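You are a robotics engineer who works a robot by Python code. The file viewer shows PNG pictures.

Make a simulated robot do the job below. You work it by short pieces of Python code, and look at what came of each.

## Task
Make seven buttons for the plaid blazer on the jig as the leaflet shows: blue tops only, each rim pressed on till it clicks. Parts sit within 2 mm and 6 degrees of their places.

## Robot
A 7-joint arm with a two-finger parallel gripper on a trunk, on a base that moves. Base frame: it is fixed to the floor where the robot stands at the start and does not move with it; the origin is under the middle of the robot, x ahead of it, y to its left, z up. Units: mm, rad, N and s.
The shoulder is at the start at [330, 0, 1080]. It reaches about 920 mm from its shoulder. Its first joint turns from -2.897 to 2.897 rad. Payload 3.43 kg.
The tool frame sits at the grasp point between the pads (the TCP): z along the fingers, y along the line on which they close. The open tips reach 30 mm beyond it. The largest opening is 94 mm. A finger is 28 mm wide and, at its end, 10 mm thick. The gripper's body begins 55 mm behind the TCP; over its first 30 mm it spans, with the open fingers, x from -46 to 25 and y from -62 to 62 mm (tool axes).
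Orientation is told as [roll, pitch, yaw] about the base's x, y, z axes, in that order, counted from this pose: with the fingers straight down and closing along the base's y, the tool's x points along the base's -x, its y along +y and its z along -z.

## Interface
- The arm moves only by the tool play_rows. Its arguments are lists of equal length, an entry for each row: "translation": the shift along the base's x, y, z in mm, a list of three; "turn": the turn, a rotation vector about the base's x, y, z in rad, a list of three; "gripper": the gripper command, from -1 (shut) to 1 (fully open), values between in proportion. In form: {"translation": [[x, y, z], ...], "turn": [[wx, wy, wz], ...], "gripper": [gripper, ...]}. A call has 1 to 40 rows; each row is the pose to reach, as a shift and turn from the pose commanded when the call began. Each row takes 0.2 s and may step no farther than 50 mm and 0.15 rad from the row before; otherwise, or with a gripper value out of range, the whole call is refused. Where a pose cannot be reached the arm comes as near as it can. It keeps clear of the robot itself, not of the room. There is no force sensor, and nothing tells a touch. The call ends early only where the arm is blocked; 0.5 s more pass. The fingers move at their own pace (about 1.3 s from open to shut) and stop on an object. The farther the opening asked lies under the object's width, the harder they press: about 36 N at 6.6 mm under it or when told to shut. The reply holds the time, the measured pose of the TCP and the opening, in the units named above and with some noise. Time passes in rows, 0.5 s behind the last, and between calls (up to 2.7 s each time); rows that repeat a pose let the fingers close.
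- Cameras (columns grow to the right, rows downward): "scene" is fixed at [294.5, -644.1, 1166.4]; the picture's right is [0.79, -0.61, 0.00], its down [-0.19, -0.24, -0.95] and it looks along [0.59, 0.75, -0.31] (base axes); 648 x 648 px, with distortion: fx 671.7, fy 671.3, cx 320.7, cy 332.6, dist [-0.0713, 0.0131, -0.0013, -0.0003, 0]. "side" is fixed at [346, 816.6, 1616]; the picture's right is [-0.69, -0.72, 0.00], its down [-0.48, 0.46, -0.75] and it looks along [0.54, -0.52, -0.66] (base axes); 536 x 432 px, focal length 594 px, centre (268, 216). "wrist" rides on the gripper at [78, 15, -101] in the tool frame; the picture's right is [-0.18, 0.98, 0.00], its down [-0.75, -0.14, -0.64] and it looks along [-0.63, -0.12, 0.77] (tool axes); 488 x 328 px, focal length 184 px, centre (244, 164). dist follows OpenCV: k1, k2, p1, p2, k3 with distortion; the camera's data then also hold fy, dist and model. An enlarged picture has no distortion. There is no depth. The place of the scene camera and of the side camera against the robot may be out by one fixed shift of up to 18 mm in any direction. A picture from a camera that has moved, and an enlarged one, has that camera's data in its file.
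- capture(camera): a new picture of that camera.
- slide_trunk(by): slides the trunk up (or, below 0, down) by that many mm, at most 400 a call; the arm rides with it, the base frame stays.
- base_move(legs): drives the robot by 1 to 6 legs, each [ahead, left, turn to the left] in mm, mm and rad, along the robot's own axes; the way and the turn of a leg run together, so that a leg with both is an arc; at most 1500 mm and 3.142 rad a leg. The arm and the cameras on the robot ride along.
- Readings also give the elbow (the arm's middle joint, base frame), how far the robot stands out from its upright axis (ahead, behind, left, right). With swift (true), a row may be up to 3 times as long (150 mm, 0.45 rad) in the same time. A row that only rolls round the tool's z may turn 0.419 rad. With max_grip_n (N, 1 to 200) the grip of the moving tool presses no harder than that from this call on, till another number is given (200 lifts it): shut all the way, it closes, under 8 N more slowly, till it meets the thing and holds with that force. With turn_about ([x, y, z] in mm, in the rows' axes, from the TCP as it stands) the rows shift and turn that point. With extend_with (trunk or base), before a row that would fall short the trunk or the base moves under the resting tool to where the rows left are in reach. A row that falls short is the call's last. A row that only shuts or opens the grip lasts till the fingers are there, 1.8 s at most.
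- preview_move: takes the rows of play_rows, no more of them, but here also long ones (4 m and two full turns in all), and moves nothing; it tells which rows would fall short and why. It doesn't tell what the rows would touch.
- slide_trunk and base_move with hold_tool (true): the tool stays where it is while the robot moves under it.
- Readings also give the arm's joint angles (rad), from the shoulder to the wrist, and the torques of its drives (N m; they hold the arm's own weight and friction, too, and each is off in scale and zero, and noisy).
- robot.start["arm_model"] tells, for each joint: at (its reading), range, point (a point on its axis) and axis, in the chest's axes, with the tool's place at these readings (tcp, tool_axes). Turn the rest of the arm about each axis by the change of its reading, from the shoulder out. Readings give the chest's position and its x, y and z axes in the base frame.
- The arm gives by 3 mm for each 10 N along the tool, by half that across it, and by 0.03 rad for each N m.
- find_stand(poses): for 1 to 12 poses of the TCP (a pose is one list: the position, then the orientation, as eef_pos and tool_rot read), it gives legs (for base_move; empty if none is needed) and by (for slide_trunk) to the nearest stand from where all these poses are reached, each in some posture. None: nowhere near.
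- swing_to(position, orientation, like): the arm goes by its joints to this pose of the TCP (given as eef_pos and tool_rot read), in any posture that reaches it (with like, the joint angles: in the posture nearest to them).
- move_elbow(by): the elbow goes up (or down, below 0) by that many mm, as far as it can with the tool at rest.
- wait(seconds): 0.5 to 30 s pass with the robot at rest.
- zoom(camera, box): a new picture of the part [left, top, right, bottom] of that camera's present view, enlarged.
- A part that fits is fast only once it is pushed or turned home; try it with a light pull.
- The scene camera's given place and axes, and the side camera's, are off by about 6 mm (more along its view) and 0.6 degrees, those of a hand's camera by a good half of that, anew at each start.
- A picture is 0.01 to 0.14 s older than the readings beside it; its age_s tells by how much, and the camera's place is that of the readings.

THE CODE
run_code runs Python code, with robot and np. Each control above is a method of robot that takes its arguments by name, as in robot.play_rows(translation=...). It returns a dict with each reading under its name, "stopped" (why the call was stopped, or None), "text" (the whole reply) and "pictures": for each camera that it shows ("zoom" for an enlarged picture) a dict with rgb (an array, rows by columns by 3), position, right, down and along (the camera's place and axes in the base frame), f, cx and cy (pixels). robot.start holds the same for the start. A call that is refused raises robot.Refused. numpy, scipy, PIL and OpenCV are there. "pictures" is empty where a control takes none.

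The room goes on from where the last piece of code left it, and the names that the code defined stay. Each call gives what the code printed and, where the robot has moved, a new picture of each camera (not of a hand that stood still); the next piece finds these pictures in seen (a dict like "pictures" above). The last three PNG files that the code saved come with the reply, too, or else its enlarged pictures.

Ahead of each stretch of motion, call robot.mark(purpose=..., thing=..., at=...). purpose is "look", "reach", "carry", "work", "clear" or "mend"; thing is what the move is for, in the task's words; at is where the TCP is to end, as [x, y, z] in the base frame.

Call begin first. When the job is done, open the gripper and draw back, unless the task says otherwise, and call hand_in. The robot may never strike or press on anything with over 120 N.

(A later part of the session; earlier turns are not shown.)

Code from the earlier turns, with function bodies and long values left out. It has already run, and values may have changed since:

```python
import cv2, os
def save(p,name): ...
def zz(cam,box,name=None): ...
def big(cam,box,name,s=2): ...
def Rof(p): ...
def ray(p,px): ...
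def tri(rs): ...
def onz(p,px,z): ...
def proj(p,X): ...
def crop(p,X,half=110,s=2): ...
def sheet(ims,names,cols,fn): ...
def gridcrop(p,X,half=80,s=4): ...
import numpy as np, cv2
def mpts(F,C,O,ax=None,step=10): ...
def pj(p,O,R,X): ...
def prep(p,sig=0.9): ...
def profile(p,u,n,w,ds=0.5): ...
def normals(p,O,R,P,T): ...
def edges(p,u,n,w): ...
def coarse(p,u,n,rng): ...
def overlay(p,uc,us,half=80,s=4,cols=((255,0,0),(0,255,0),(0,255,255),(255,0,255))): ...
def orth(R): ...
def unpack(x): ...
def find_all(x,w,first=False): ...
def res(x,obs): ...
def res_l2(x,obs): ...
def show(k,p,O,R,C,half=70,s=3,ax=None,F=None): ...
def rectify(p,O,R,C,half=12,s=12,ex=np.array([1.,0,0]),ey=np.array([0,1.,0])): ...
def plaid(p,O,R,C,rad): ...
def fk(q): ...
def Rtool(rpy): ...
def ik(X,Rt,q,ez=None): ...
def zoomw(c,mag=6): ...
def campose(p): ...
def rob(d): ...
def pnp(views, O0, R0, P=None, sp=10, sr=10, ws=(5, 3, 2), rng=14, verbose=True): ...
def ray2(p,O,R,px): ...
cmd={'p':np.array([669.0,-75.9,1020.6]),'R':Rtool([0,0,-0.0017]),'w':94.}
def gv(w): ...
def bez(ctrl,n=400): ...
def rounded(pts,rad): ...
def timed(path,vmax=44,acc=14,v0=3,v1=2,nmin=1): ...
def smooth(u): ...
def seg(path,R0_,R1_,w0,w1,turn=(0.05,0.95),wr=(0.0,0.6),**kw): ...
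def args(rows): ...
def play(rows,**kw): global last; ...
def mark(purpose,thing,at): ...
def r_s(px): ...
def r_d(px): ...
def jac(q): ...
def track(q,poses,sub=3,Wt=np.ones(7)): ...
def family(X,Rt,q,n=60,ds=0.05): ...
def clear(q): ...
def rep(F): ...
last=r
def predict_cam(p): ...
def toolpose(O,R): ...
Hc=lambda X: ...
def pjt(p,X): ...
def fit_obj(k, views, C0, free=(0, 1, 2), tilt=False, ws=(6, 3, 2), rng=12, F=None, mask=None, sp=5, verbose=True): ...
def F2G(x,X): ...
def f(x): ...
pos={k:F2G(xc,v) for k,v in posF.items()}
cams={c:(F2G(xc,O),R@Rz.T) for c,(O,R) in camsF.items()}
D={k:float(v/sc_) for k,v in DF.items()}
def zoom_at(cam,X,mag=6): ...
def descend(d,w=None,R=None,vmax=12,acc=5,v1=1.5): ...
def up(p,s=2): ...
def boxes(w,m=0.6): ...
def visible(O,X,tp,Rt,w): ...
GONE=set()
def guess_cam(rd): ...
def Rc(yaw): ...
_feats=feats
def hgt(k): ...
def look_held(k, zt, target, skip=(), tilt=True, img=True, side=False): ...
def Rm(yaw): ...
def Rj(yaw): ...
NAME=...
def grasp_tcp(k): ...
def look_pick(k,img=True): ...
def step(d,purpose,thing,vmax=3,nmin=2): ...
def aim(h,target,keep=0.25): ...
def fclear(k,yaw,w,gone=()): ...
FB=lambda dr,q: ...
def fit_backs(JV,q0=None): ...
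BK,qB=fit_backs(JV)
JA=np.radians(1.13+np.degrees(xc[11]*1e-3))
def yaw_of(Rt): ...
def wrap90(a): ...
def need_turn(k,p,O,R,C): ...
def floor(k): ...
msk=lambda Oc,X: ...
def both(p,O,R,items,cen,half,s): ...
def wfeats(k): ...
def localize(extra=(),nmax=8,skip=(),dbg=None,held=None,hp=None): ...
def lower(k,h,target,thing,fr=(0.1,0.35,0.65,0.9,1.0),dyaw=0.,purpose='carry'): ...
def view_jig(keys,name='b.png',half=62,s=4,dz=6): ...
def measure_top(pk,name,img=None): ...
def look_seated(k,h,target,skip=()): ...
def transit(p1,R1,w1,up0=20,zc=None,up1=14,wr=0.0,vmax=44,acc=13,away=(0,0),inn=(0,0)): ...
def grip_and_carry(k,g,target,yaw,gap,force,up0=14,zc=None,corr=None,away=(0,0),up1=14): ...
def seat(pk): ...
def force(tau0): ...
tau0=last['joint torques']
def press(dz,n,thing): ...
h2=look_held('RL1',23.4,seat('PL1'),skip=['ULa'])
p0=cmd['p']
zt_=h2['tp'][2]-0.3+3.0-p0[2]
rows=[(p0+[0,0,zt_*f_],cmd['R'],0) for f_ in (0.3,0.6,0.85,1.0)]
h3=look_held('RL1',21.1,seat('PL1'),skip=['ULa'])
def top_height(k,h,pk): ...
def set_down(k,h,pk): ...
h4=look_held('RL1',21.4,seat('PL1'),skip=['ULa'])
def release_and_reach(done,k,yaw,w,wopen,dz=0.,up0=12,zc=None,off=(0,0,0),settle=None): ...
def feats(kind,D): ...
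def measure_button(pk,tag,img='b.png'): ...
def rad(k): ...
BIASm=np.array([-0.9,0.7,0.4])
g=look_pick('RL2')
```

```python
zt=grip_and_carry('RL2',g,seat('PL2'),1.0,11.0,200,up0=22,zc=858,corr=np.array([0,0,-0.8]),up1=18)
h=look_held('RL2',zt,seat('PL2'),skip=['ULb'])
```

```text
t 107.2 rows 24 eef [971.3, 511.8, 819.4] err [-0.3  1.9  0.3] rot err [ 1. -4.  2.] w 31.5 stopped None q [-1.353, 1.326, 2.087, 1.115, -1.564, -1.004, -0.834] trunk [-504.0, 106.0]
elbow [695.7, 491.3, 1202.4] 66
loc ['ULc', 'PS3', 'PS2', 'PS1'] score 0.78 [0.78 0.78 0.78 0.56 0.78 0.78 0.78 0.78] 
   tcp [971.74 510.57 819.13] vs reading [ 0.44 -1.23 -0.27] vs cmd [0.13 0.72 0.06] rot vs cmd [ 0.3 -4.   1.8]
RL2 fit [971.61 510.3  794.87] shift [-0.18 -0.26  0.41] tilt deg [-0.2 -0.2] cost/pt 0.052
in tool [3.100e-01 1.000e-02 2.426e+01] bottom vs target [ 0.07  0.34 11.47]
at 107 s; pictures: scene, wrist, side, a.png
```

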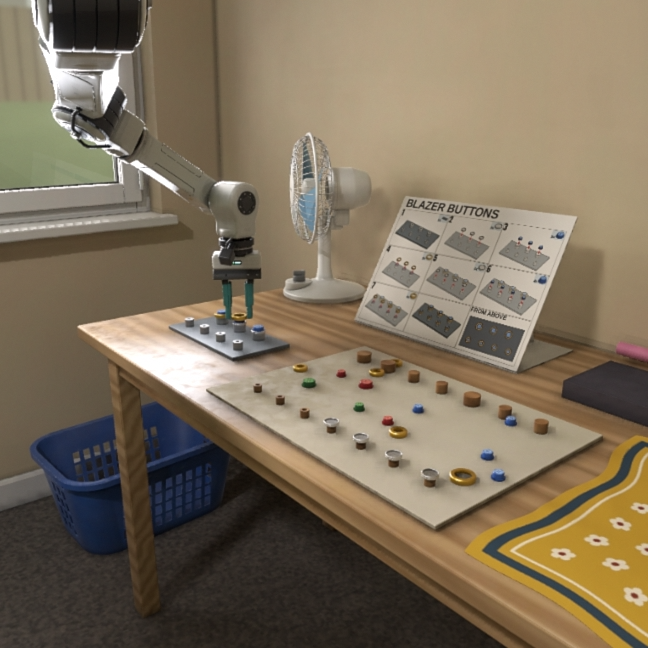

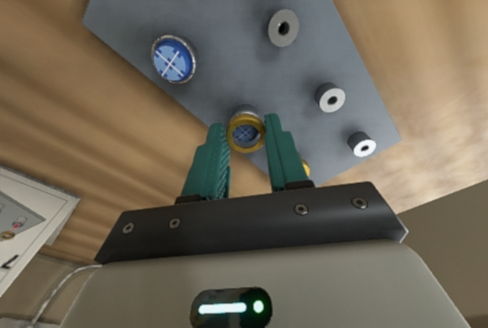

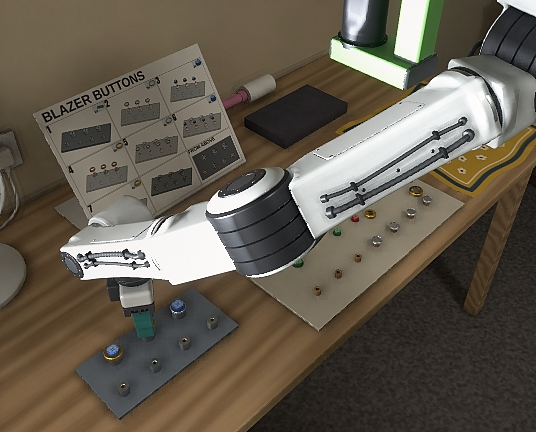

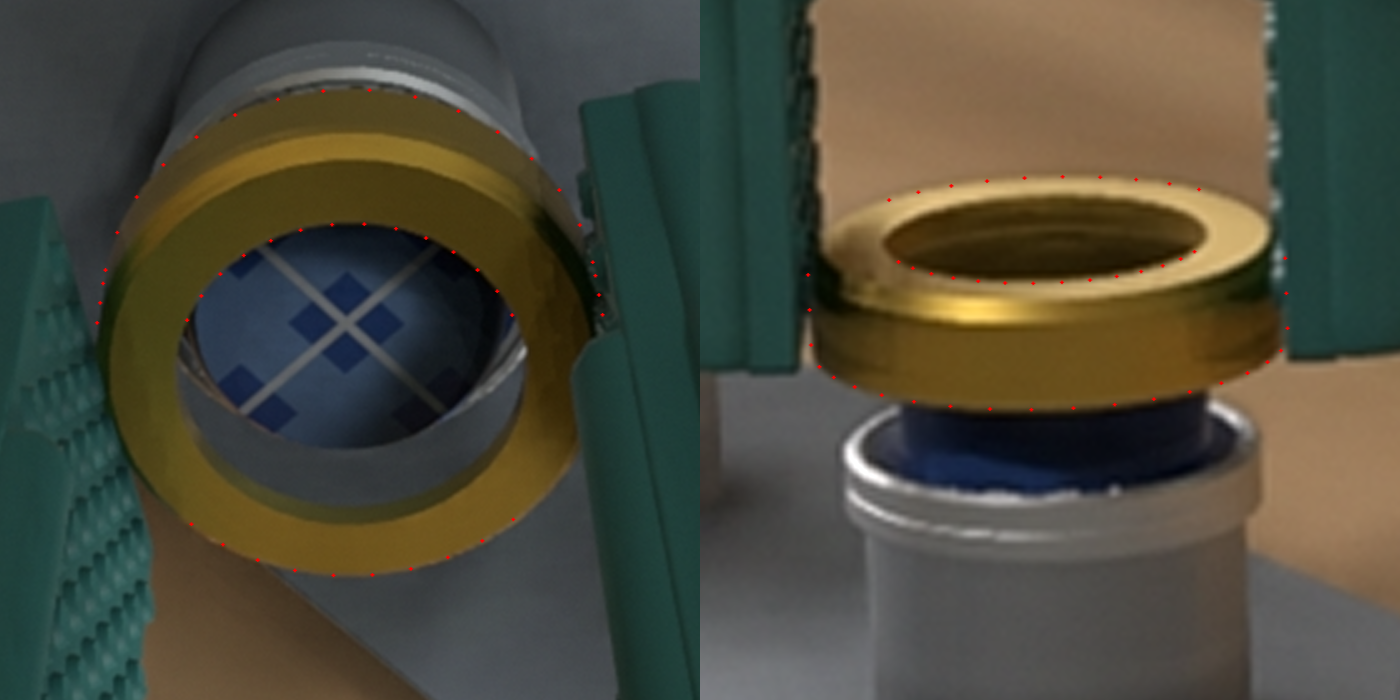

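```python
SS=np.array([0.2,0.4,0.6])
def press_rim(k,h,pk,skip,over=9.5):
    global tau0
    tau0=last['joint torques']; d=aim(h,seat(pk)+[0,0,0.2]); print('aim',d.round(2)); p0=cmd['p']
    zs=[d[2]*f_ for f_ in (0.1,0.3,0.52,0.75,1.0)]+[d[2]-over*f_ for f_ in (0.3,0.6,0.85,1.0)]
    rows=[(p0+[d[0],d[1],z],cmd['R'],0) for z in zs]
    mark('work','press the '+NAME[k[:2]]+' on till it clicks',p0+d); play(rows); print('force',force(tau0).round(1))
    h2=look_held(k,h['ct'][2]-0.8,seat(pk),skip=skip); top_height(k,h2,pk); os.replace('a.png','b.png')
    return h2
def pull_rim(k,h2,pk,skip,lift=2.8):
    p0=cmd['p']; dz=h2['tp'][2]+lift-p0[2]
    rows=[(p0+[0,0,dz*f_],cmd['R'],0) for f_ in (0.3,0.6,0.85,1.0)]
    mark('work','light pull on the '+NAME[k[:2]],rows[-1][0]); play(rows); print('force',force(tau0).round(1))
    h3=look_held(k,h2['ct'][2],seat(pk),skip=skip); top_height(k,h3,pk)
    return h3
h2=press_rim('RL2',h,'PL2',['ULb'])
if h2['Cb'][2]-pos['PL2'][2]<0.55: h3=pull_rim('RL2',h2,'PL2',['ULb'])
```

```text
aim [ -0.13  -0.1  -11.68]
t 109.2 rows 9 eef [970.9, 512.1, 805.1] err [-0.6  2.3  7.2] rot err [-0. -2.  6.] w 31.5 stopped None q [-1.333, 1.3, 2.103, 1.068, -1.576, -0.981, -0.815] trunk [-504.0, 106.0]
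force [-2.9 -0.9 24.3]
loc ['ULc', 'PS3', 'PS2', 'PS1'] score 0.76 [0.76 0.07 0.76 0.59 0.76 0.76 0.76 0.76] 
   tcp [972.18 510.54 805.49] vs reading [ 1.28 -1.56  0.39] vs cmd [0.69 0.79 7.6 ] rot vs cmd [-1.2 -2.8  6. ]
RL2 fit [971.7  509.75 783.75] shift [-0.49 -0.74  1.72] tilt deg [-0.7 -0.7] cost/pt 0.038
in tool [8.900e-01 1.000e-02 2.175e+01] bottom vs target [ 0.22 -0.14  0.35]
top above post 11.54 above rim 3.8
t 110.4 rows 4 eef [970.3, 511.0, 809.0] err [-1.2  1.2  0.7] rot err [-3. -3.  2.] w 31.0 stopped None q [-1.339, 1.307, 2.1, 1.082, -1.569, -0.984, -0.82] trunk [-504.0, 106.0]
force [-0.4 -0.2 -0.5]
loc ['ULc', 'PS3', 'PS2', 'PS1'] score 0.77 [0.77 0.77 0.77 0.57 0.77 0.77 0.77 0.77] 
   tcp [971.94 510.48 808.5 ] vs reading [ 1.64 -0.52 -0.5 ] vs cmd [0.45 0.73 0.21] rot vs cmd [-0.8 -3.   2.1]
RL2 fit [971.61 509.79 786.5 ] shift [-0.35 -0.64 -0.25] tilt deg [-0.7 -0.8] cost/pt 0.036
in tool [ 0.73 -0.05 22.  ] bottom vs target [ 0.13 -0.08  3.1 ]
top above post 14.29 above rim 3.8
at 110 s; pictures: scene, wrist, side, b.png, a.png
```

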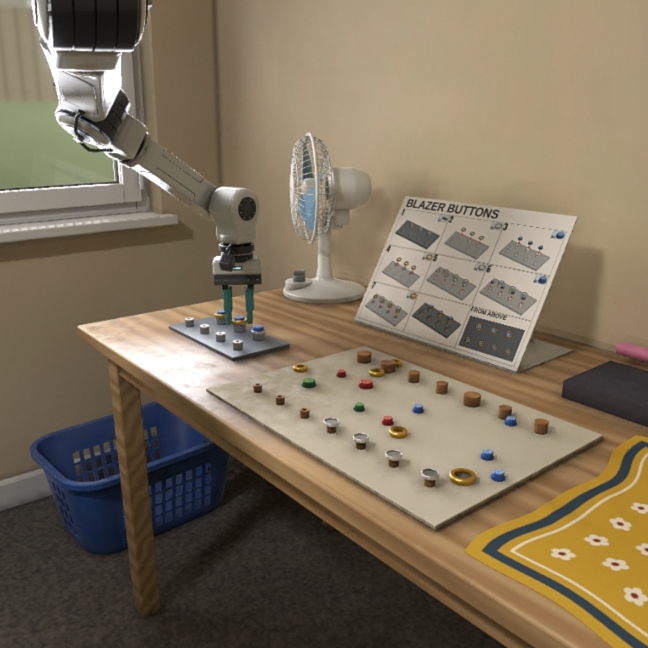

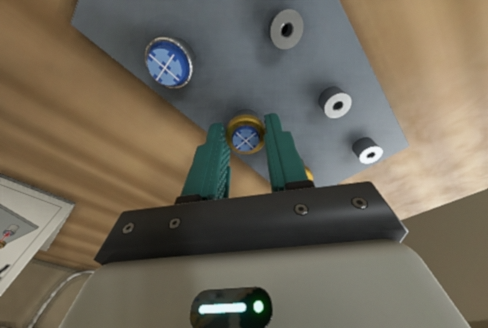

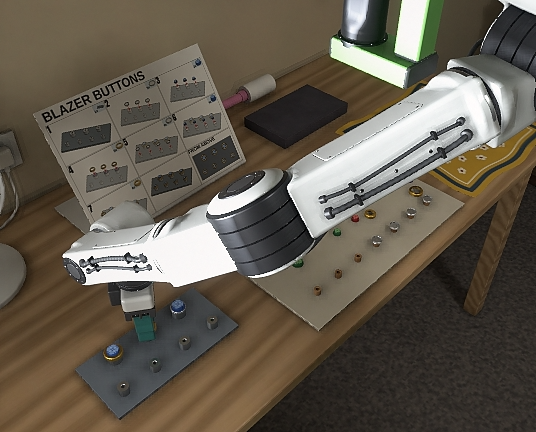

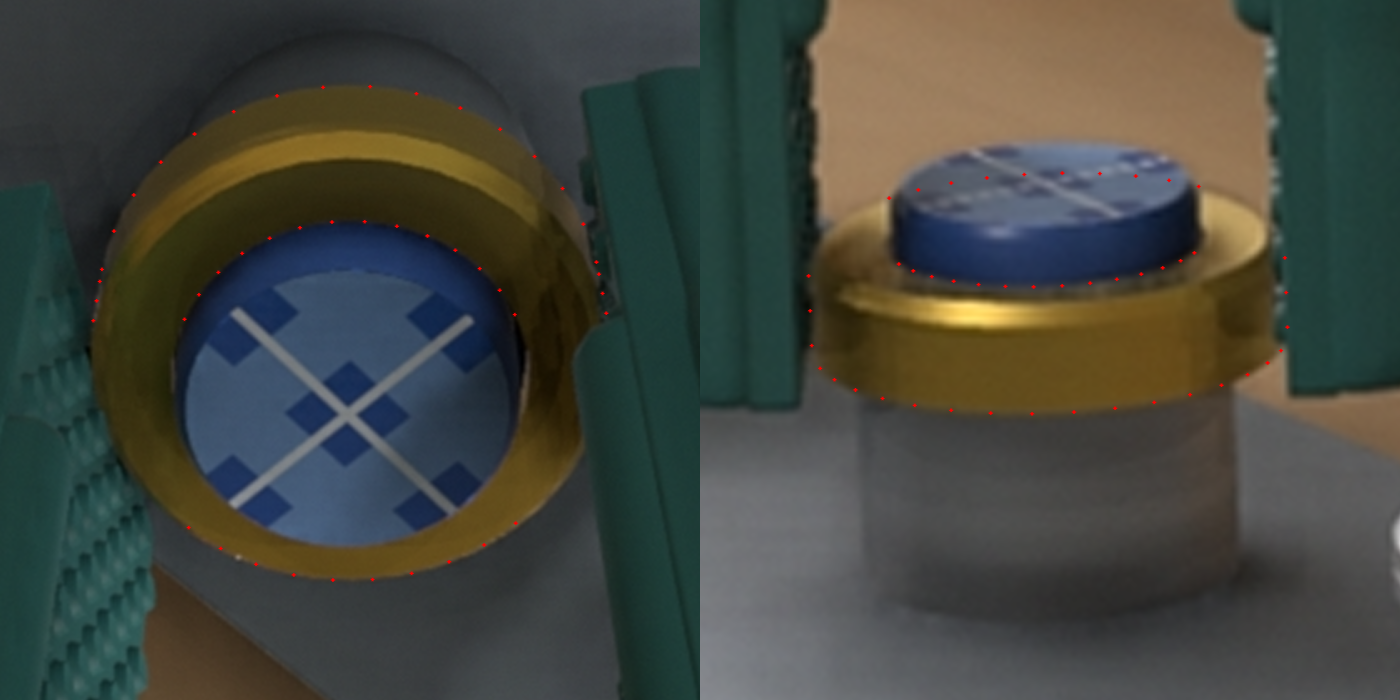

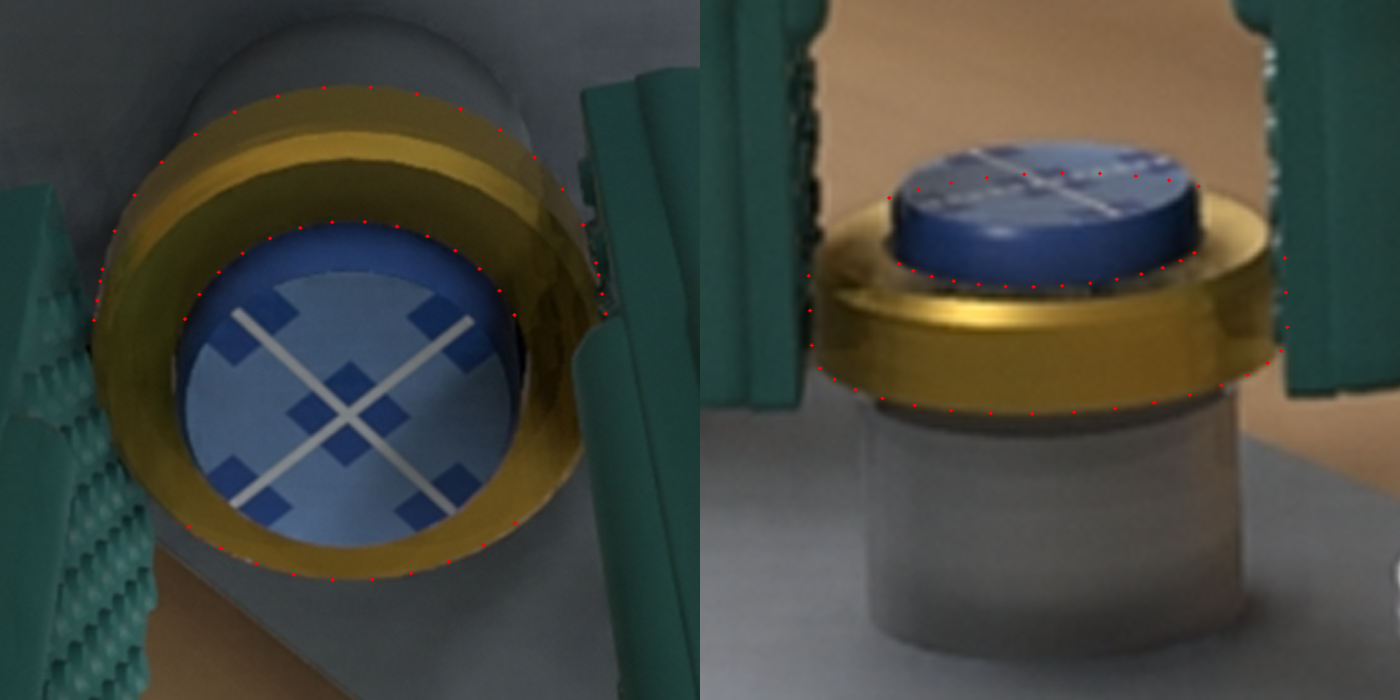

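```python
def settle_vec(h3,pk):
    d=aim(h3,np.r_[seat(pk)[:2]*0.5+pos[pk][:2]*0.5,pos[pk][2]-0.3]); print('settle',d.round(2)); return d
BIASm=np.array([-0.7,0.6,0.6]); print(fclear('RL3',0.0,44))
release_and_reach('RL2','RL3',0.0,44,44,dz=0.2,up0=16,zc=855,settle=settle_vec(h3,'PL2'))
g=look_pick('RL3')
_=measure_button('PL2','b')
```

```text
(13.6, 'TS3')
settle [ 0.07  0.47 -3.7 ]
t 116.2 rows 26 eef [877.6, -170.0, 790.1] err [-0.7  0.5  0.6] rot err [-1.  5.  4.] w 44.1 stopped None q [-0.044, 1.096, 1.918, 1.44, -1.117, -1.203, -1.573] trunk [-504.0, 106.0]
elbow [908.8, 130.3, 1128.9] 160
loc ['RL3', 'TS3', 'BS4', 'BS3', 'RS4', 'TSr2', 'BS2'] score 0.68 [0.69 0.46 0.69 0.68 0.69 0.68 0.69 0.69] 
   tcp [ 877.11 -170.66  789.91] vs reading [-0.49 -0.66 -0.19] vs cmd [-1.22 -0.18  0.42] rot vs cmd [0.5 4.3 4.2]
part in tool [-0.65  0.77 24.42] tips under top 5.58
PL2 rim vs post [-0.47  0.2   7.58] tilt 0.5 top vs post [-0.42 -0.27 11.62] plaid vs jig -1.53
at 116 s; pictures: scene, wrist, side, a.png, b.png
```

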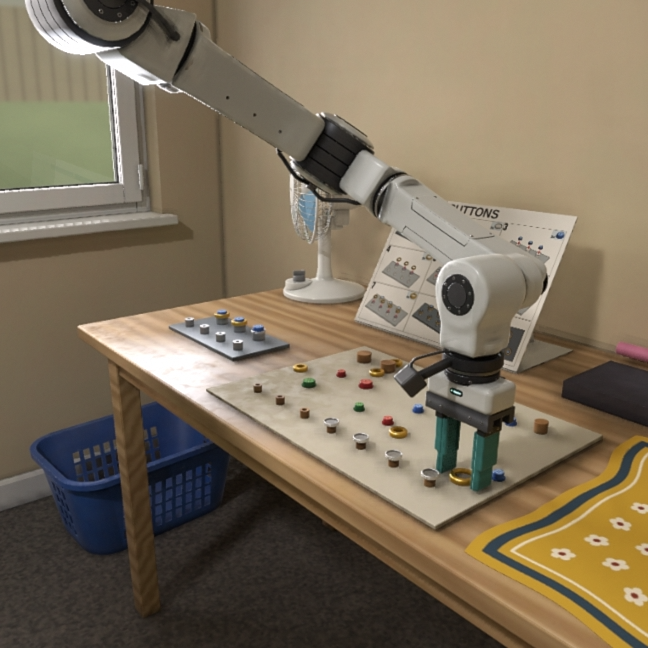

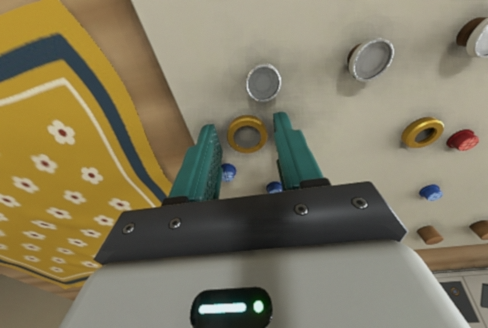

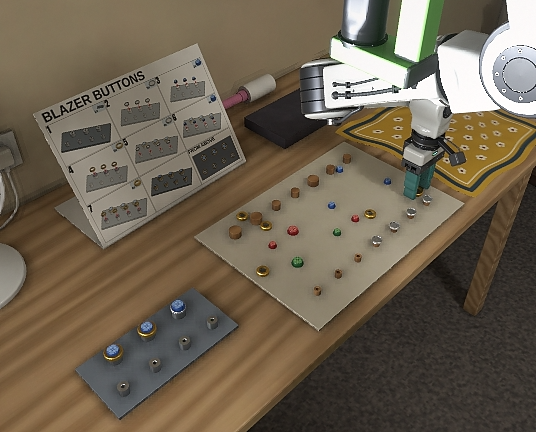

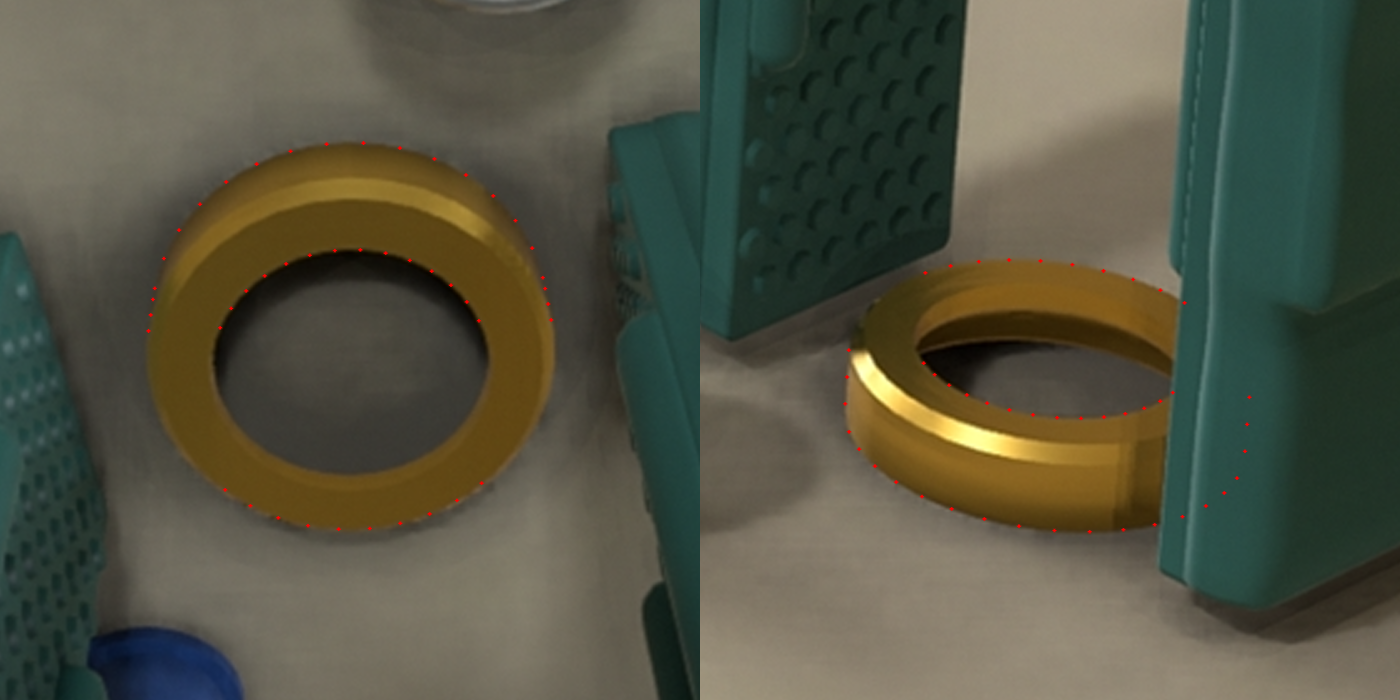

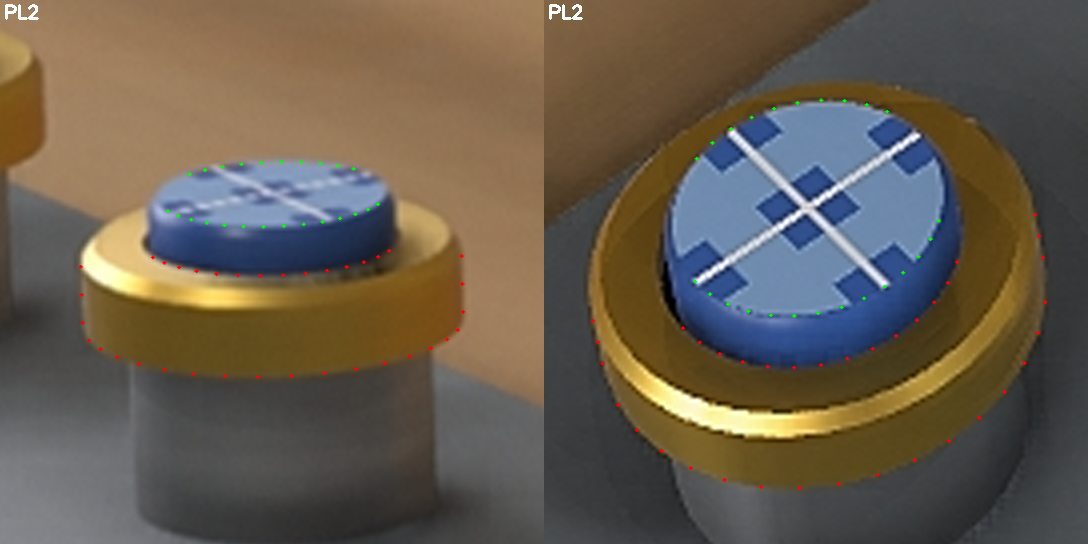

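```python
zt=grip_and_carry('RL3',g,seat('PL3'),1.0,11.0,200,up0=24,zc=858,up1=18)
h=look_held('RL3',zt,seat('PL3'),skip=['ULc'])
```

```text
t 121.6 rows 22 eef [971.5, 440.2, 817.9] err [-0.8  1.2 -0.9] rot err [ 2. -5.  3.] w 30.9 stopped None q [-1.33, 1.347, 2.115, 1.321, -1.459, -0.991, -1.093] trunk [-504.0, 106.0]
elbow [699.4, 491.4, 1206.8] 63
loc ['PS4', 'PS3', 'PS2'] score 0.86 [0.86 0.86 0.86 0.86 0.86 0.86 0.86 0.86] 
   tcp [971.94 440.01 818.35] vs reading [ 0.44 -0.19  0.45] vs cmd [-0.4   0.98 -0.46] rot vs cmd [ 3.7 -5.5  2.8]
RL3 fit [971.98 440.11 795.08] shift [-0.04  0.04  1.15] tilt deg [-0.4 -0.6] cost/pt 0.065
in tool [-1.000e-02  5.000e-02  2.327e+01] bottom vs target [-0.86  0.11 11.69]
at 122 s; pictures: scene, wrist, side, a.png
```

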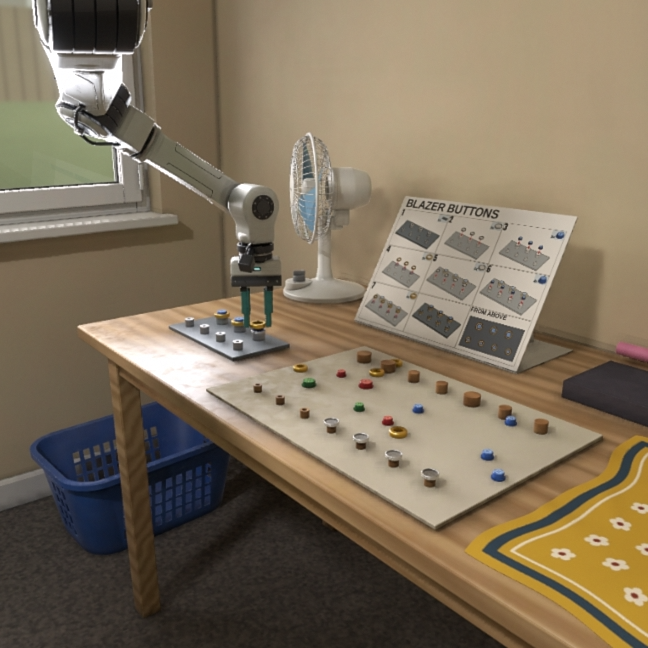

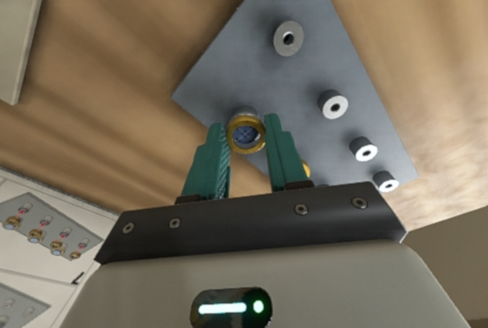

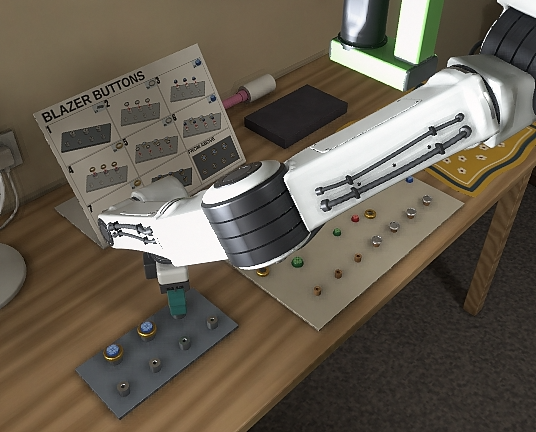

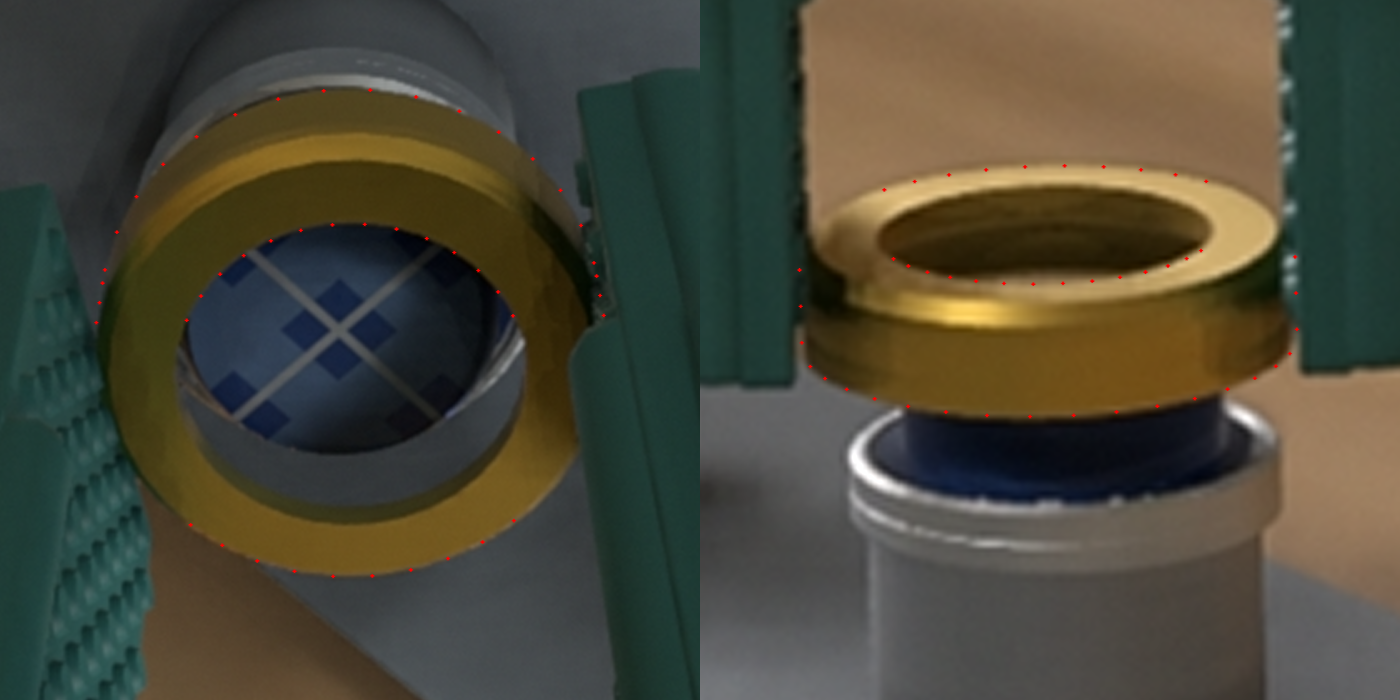

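```python
SS=np.array([0.1,0.55,0.6])
h2=press_rim('RL3',h,'PL3',['ULc'],over=9.0)
if h2['Cb'][2]-pos['PL3'][2]<0.55: h3=pull_rim('RL3',h2,'PL3',['ULc'])
```

```text
aim [  0.48   0.21 -12.29]
t 123.9 rows 9 eef [972.7, 442.3, 805.5] err [-0.1  3.1  8. ] rot err [-0.  4.  1.] w 31.2 stopped None q [-1.316, 1.316, 2.112, 1.274, -1.459, -0.993, -1.066] trunk [-504.0, 106.0]
force [-7.7  2.  28.3]
loc ['PS4', 'PS3', 'PS2'] score 0.85 [0.85 0.06 0.85 0.85 0.85 0.85 0.85 0.85] 
   tcp [973.32 440.49 806.01] vs reading [ 0.62 -1.81  0.51] vs cmd [0.5  1.24 8.48] rot vs cmd [0.2 3.3 1.7]
RL3 fit [973.2  440.52 783.64] shift [0.   0.05 0.1 ] tilt deg [-0.3 -0.4] cost/pt 0.042
in tool [-0.04  0.03 22.37] bottom vs target [0.35 0.5  0.25]
top above post 11.48 above rim 3.84
t 125.0 rows 4 eef [972.8, 440.7, 808.9] err [-0.   1.5  0.1] rot err [-2. -0.  4.] w 31.2 stopped None q [-1.318, 1.333, 2.128, 1.293, -1.471, -0.979, -1.079] trunk [-504.0, 106.0]
force [-0.1  1.7  2.6]
loc ['PS4', 'PS3', 'PS2'] score 0.86 [0.86 0.86 0.86 0.86 0.86 0.86 0.86 0.86] 
   tcp [972.46 439.71 809.06] vs reading [-0.34 -0.99  0.16] vs cmd [-0.35  0.47  0.25] rot vs cmd [-0.6 -0.5  3.1]
RL3 fit [972.62 439.87 786.29] shift [ 0.19  0.19 -0.4 ] tilt deg [-0.8 -0.7] cost/pt 0.05
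in tool [-0.26 -0.06 22.77] bottom vs target [-0.17 -0.12  2.9 ]
top above post 14.11 above rim 3.83
at 125 s; pictures: scene, wrist, side, b.png, a.png
```

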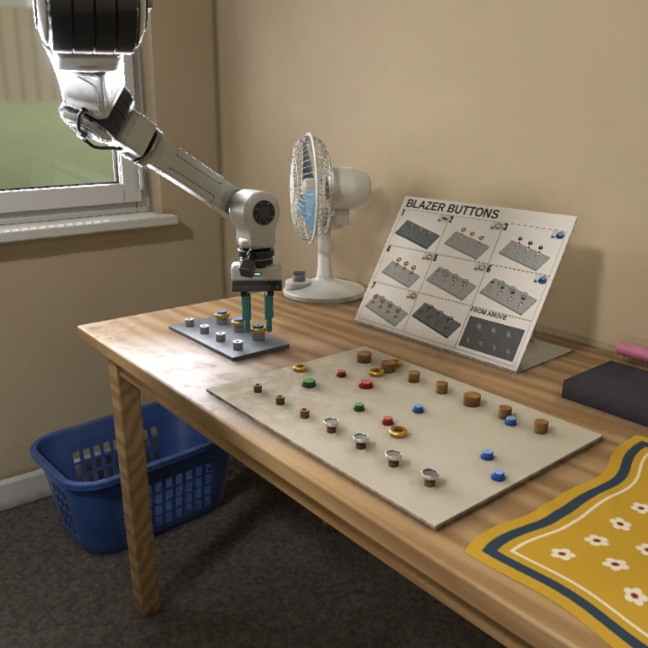

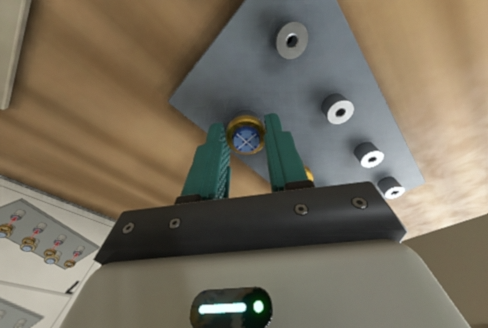

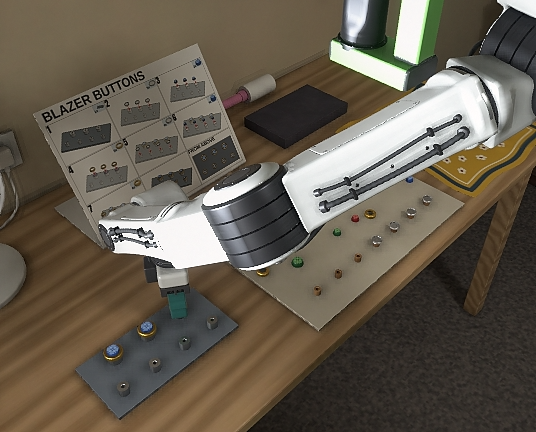

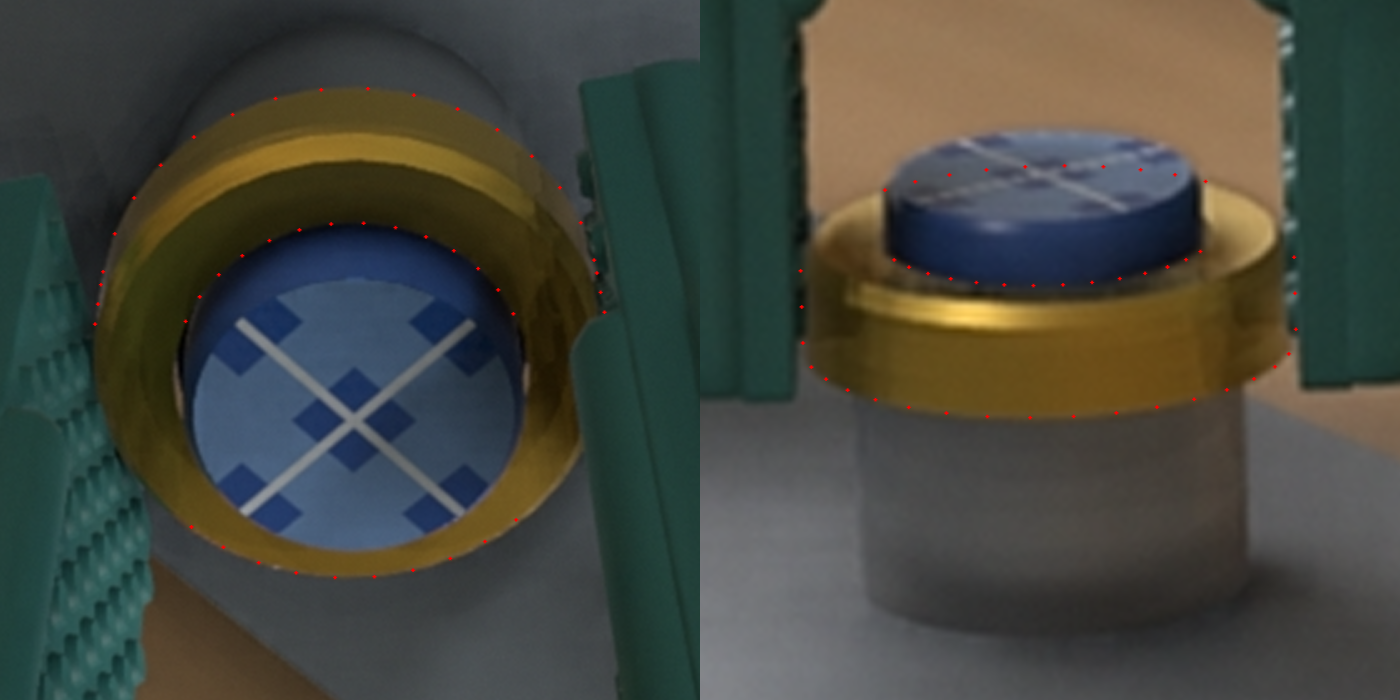

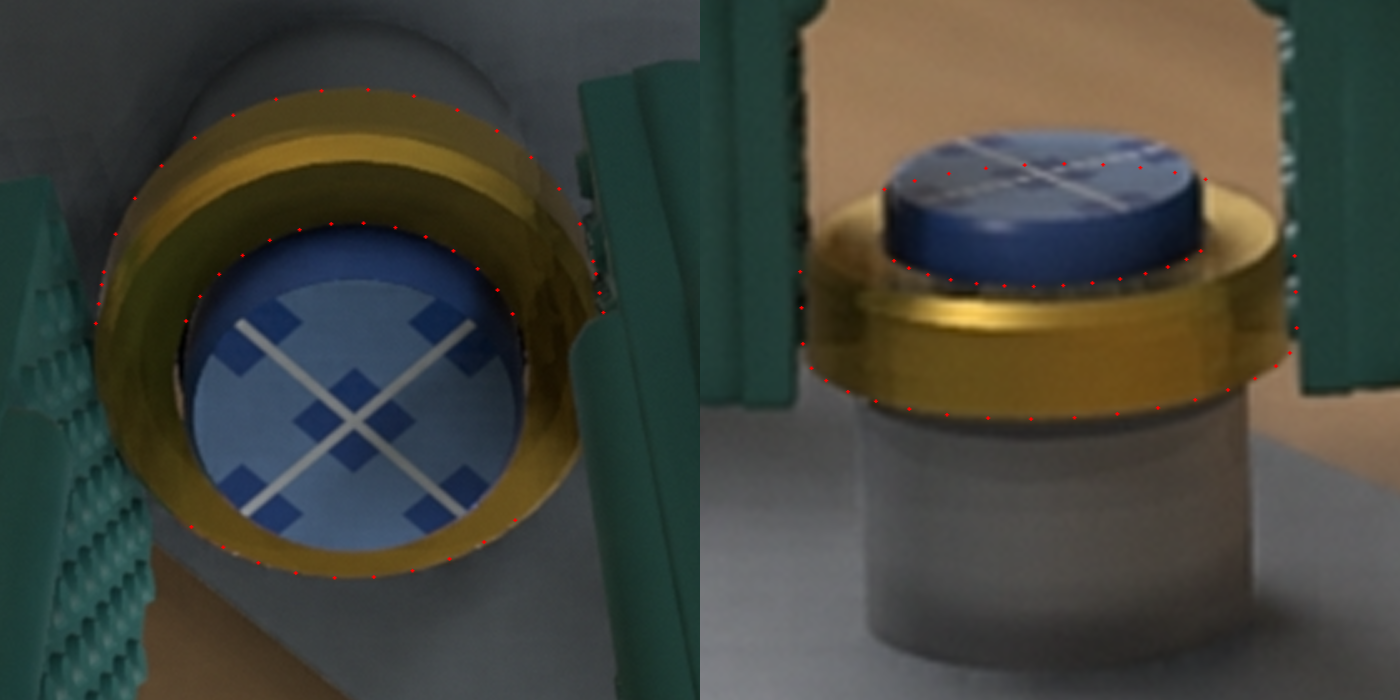

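```python
BIASm=np.array([-0.7,0.4,0.3]); RBj=np.array([0.0,0.002,-0.001]); RBm=np.array([-0.001,0.0,-0.001])
release_and_reach('RL3','BS1',0.95,34,44,dz=-0.2,up0=16,zc=852,settle=settle_vec(h3,'PL3'))
g=look_pick('BS1')
_=measure_button('PL3','c')
```

```text
settle [-0.17  0.18 -3.46]
t 129.8 rows 20 eef [834.1, 34.7, 800.3] err [-0.3  2.6  1.2] rot err [-1. -1.  5.] w 34.3 stopped None q [-0.794, 1.042, 2.133, 1.974, -0.848, -1.34, -2.375] trunk [-504.0, 106.0]
elbow [825.6, 351.6, 1105.1] 125
loc ['RS4', 'TSr2', 'BS2', 'BS1', 'TS1', 'TS4'] score 0.76 [0.76 0.76 0.76 0.76 0.76 0.76 0.77 0.76] 
   tcp [834.22  33.25 800.12] vs reading [ 0.12 -1.45 -0.18] vs cmd [-0.18  1.1   1.03] rot vs cmd [-0.8 -0.2  4.3]
part in tool [ 0.84  0.05 26.34] tips under top 3.66
PL3 rim vs post [-0.26 -0.36  7.6 ] tilt 0.5 top vs post [-0.11 -0.3  11.66] plaid vs jig 0.35
at 130 s; pictures: scene, wrist, side, a.png, b.png
```

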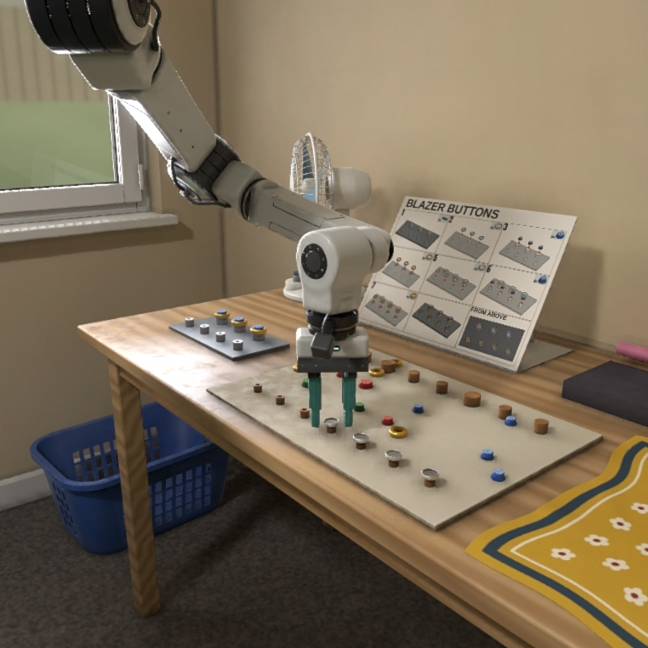

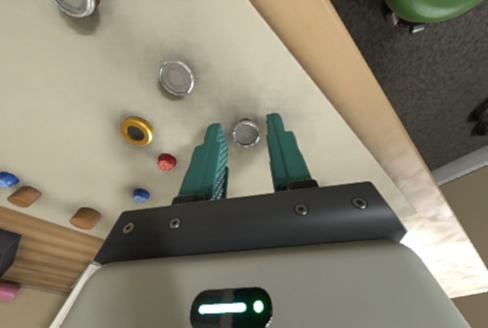

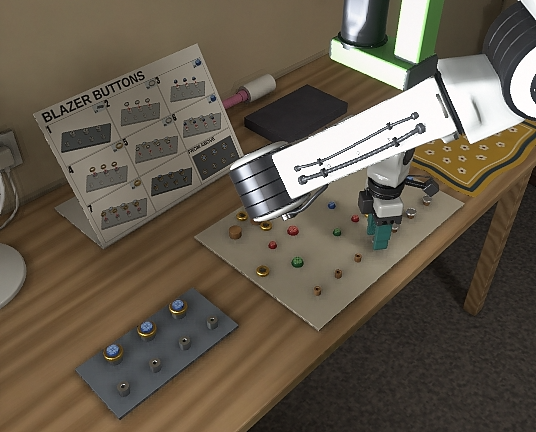

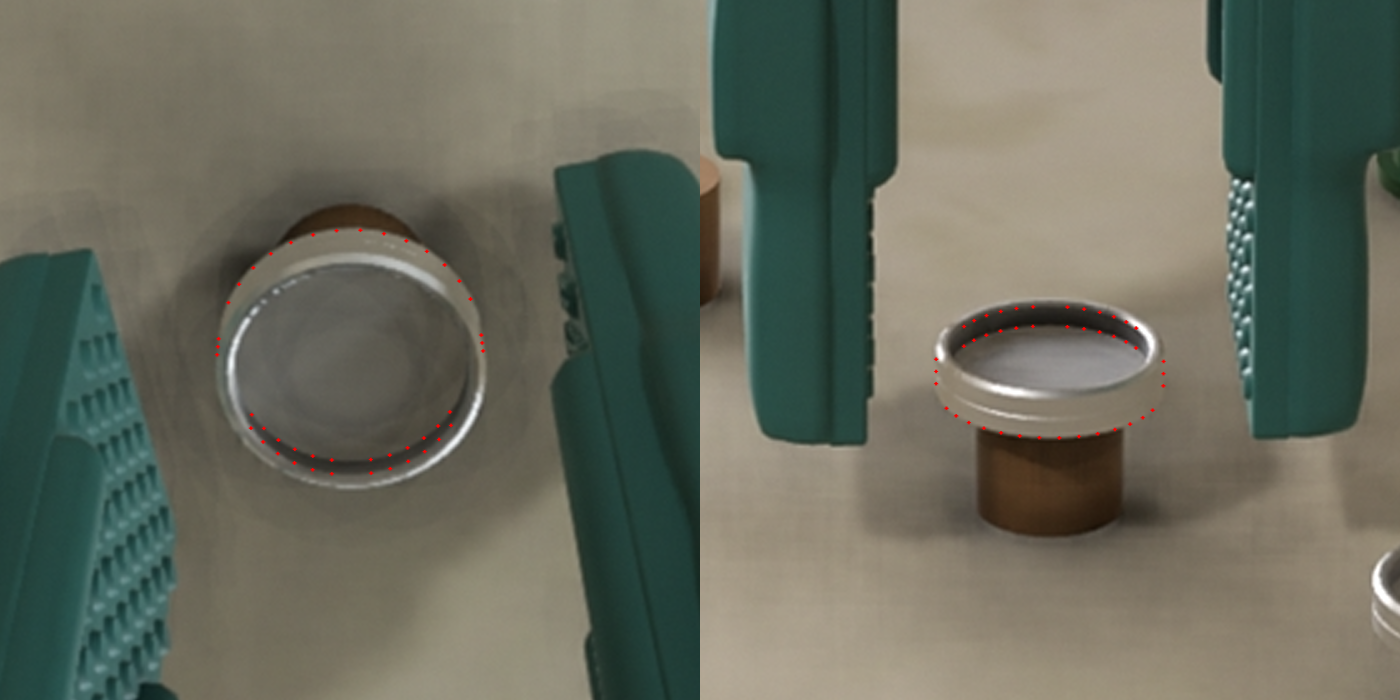

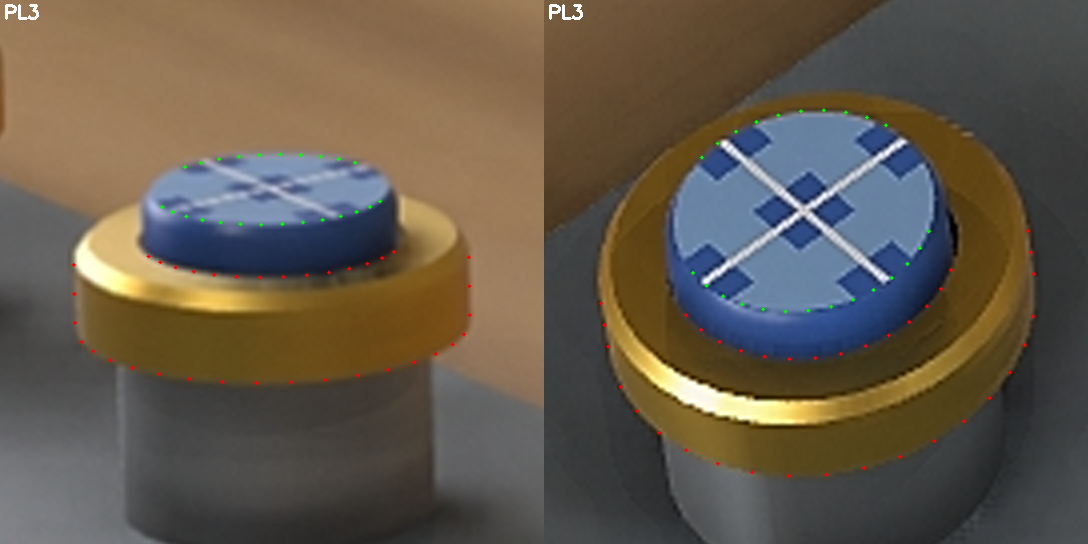

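```python
zt=grip_and_carry('BS1',g,pos['PS1'],1.05,11,12,up0=14,zc=852,up1=14)
h=look_held('BS1',zt-0.5,pos['PS1'])
```

```text
t 135.4 rows 21 eef [905.1, 607.9, 817.2] err [-1.   2.7 -0.1] rot err [0. 0. 2.] w 20.7 stopped None q [-1.496, 1.306, 2.07, 0.963, -1.628, -1.016, -0.571] trunk [-504.0, 106.0]
elbow [643.2, 502.6, 1194.7] 68
loc ['PS2', 'PS1', 'VLa', 'VLb', 'QLa', 'QLb'] score 0.86 [0.86 0.13 0.86 0.86 0.86 0.86 0.86 0.86] 
   tcp [904.92 606.48 817.13] vs reading [-0.18 -1.42 -0.07] vs cmd [-1.18  1.26 -0.17] rot vs cmd [-1.4 -0.3 -0.3]
BS1 fit [904.15 605.26 790.8 ] shift [-0.73 -1.19 -0.5 ] tilt deg [ 0.1 -0.4] cost/pt 0.023
in tool [ 1.39  0.04 26.34] bottom vs target [-1.74  0.29 10.83]
at 135 s; pictures: scene, wrist, side, a.png
```

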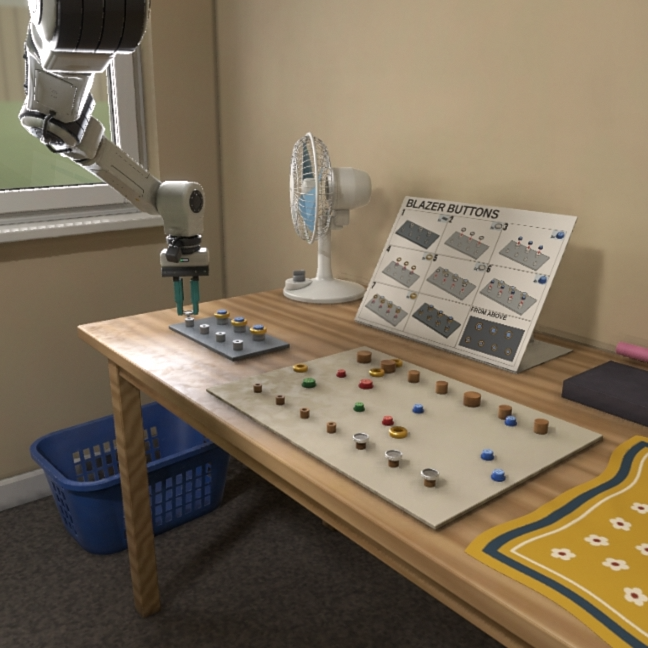

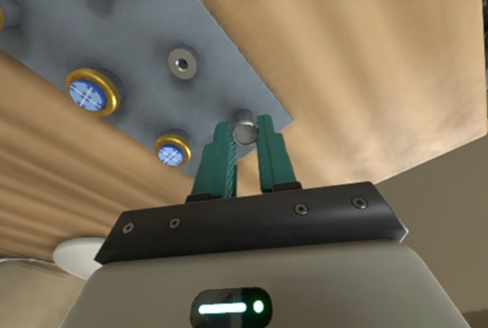

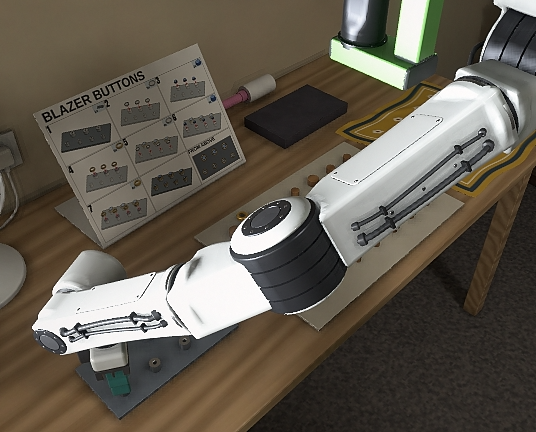

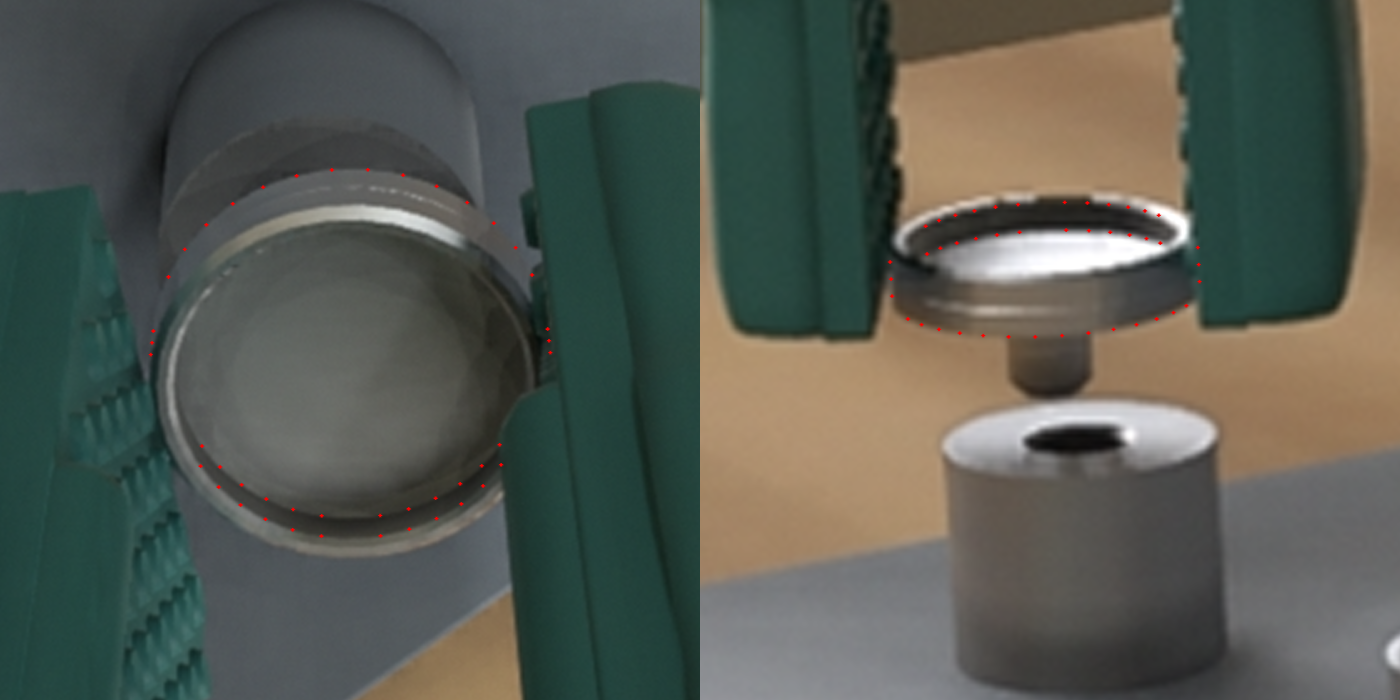

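```python
FRB=(0.08,0.2,0.38,0.62,0.85,1.0)
lower('BS1',h,pos['PS1']+[0,0,-0.2],'small button back on to its post',fr=FRB)
h2=look_held('BS1',h['ct'][2],pos['PS1'],skip=['PS1'])
```

```text
aim [  0.78   0.24 -11.61]
t 136.9 rows 6 eef [905.9, 607.2, 805.7] err [-1.   1.7  0. ] rot err [-1. -2.  2.] w 20.7 stopped None q [-1.482, 1.281, 2.065, 0.927, -1.623, -1.009, -0.555] trunk [-504.0, 106.0]
loc ['PS2', 'VLa', 'VLb', 'QLa', 'QLb'] score 0.88 [0.88 0.88 0.88 0.88 0.88 0.88 0.88 0.88] 
   tcp [906.77 605.94 806.41] vs reading [ 0.87 -1.26  0.71] vs cmd [-0.11  0.48  0.72] rot vs cmd [-1.5 -1.9 -0.3]
BS1 fit [906.04 604.69 780.2 ] shift [-0.73 -1.21  0.13] tilt deg [ 0.1 -0.1] cost/pt 0.022
in tool [ 1.42  0.03 26.21] bottom vs target [ 0.15 -0.29  0.24]
at 137 s; pictures: scene, wrist, side, a.png
```

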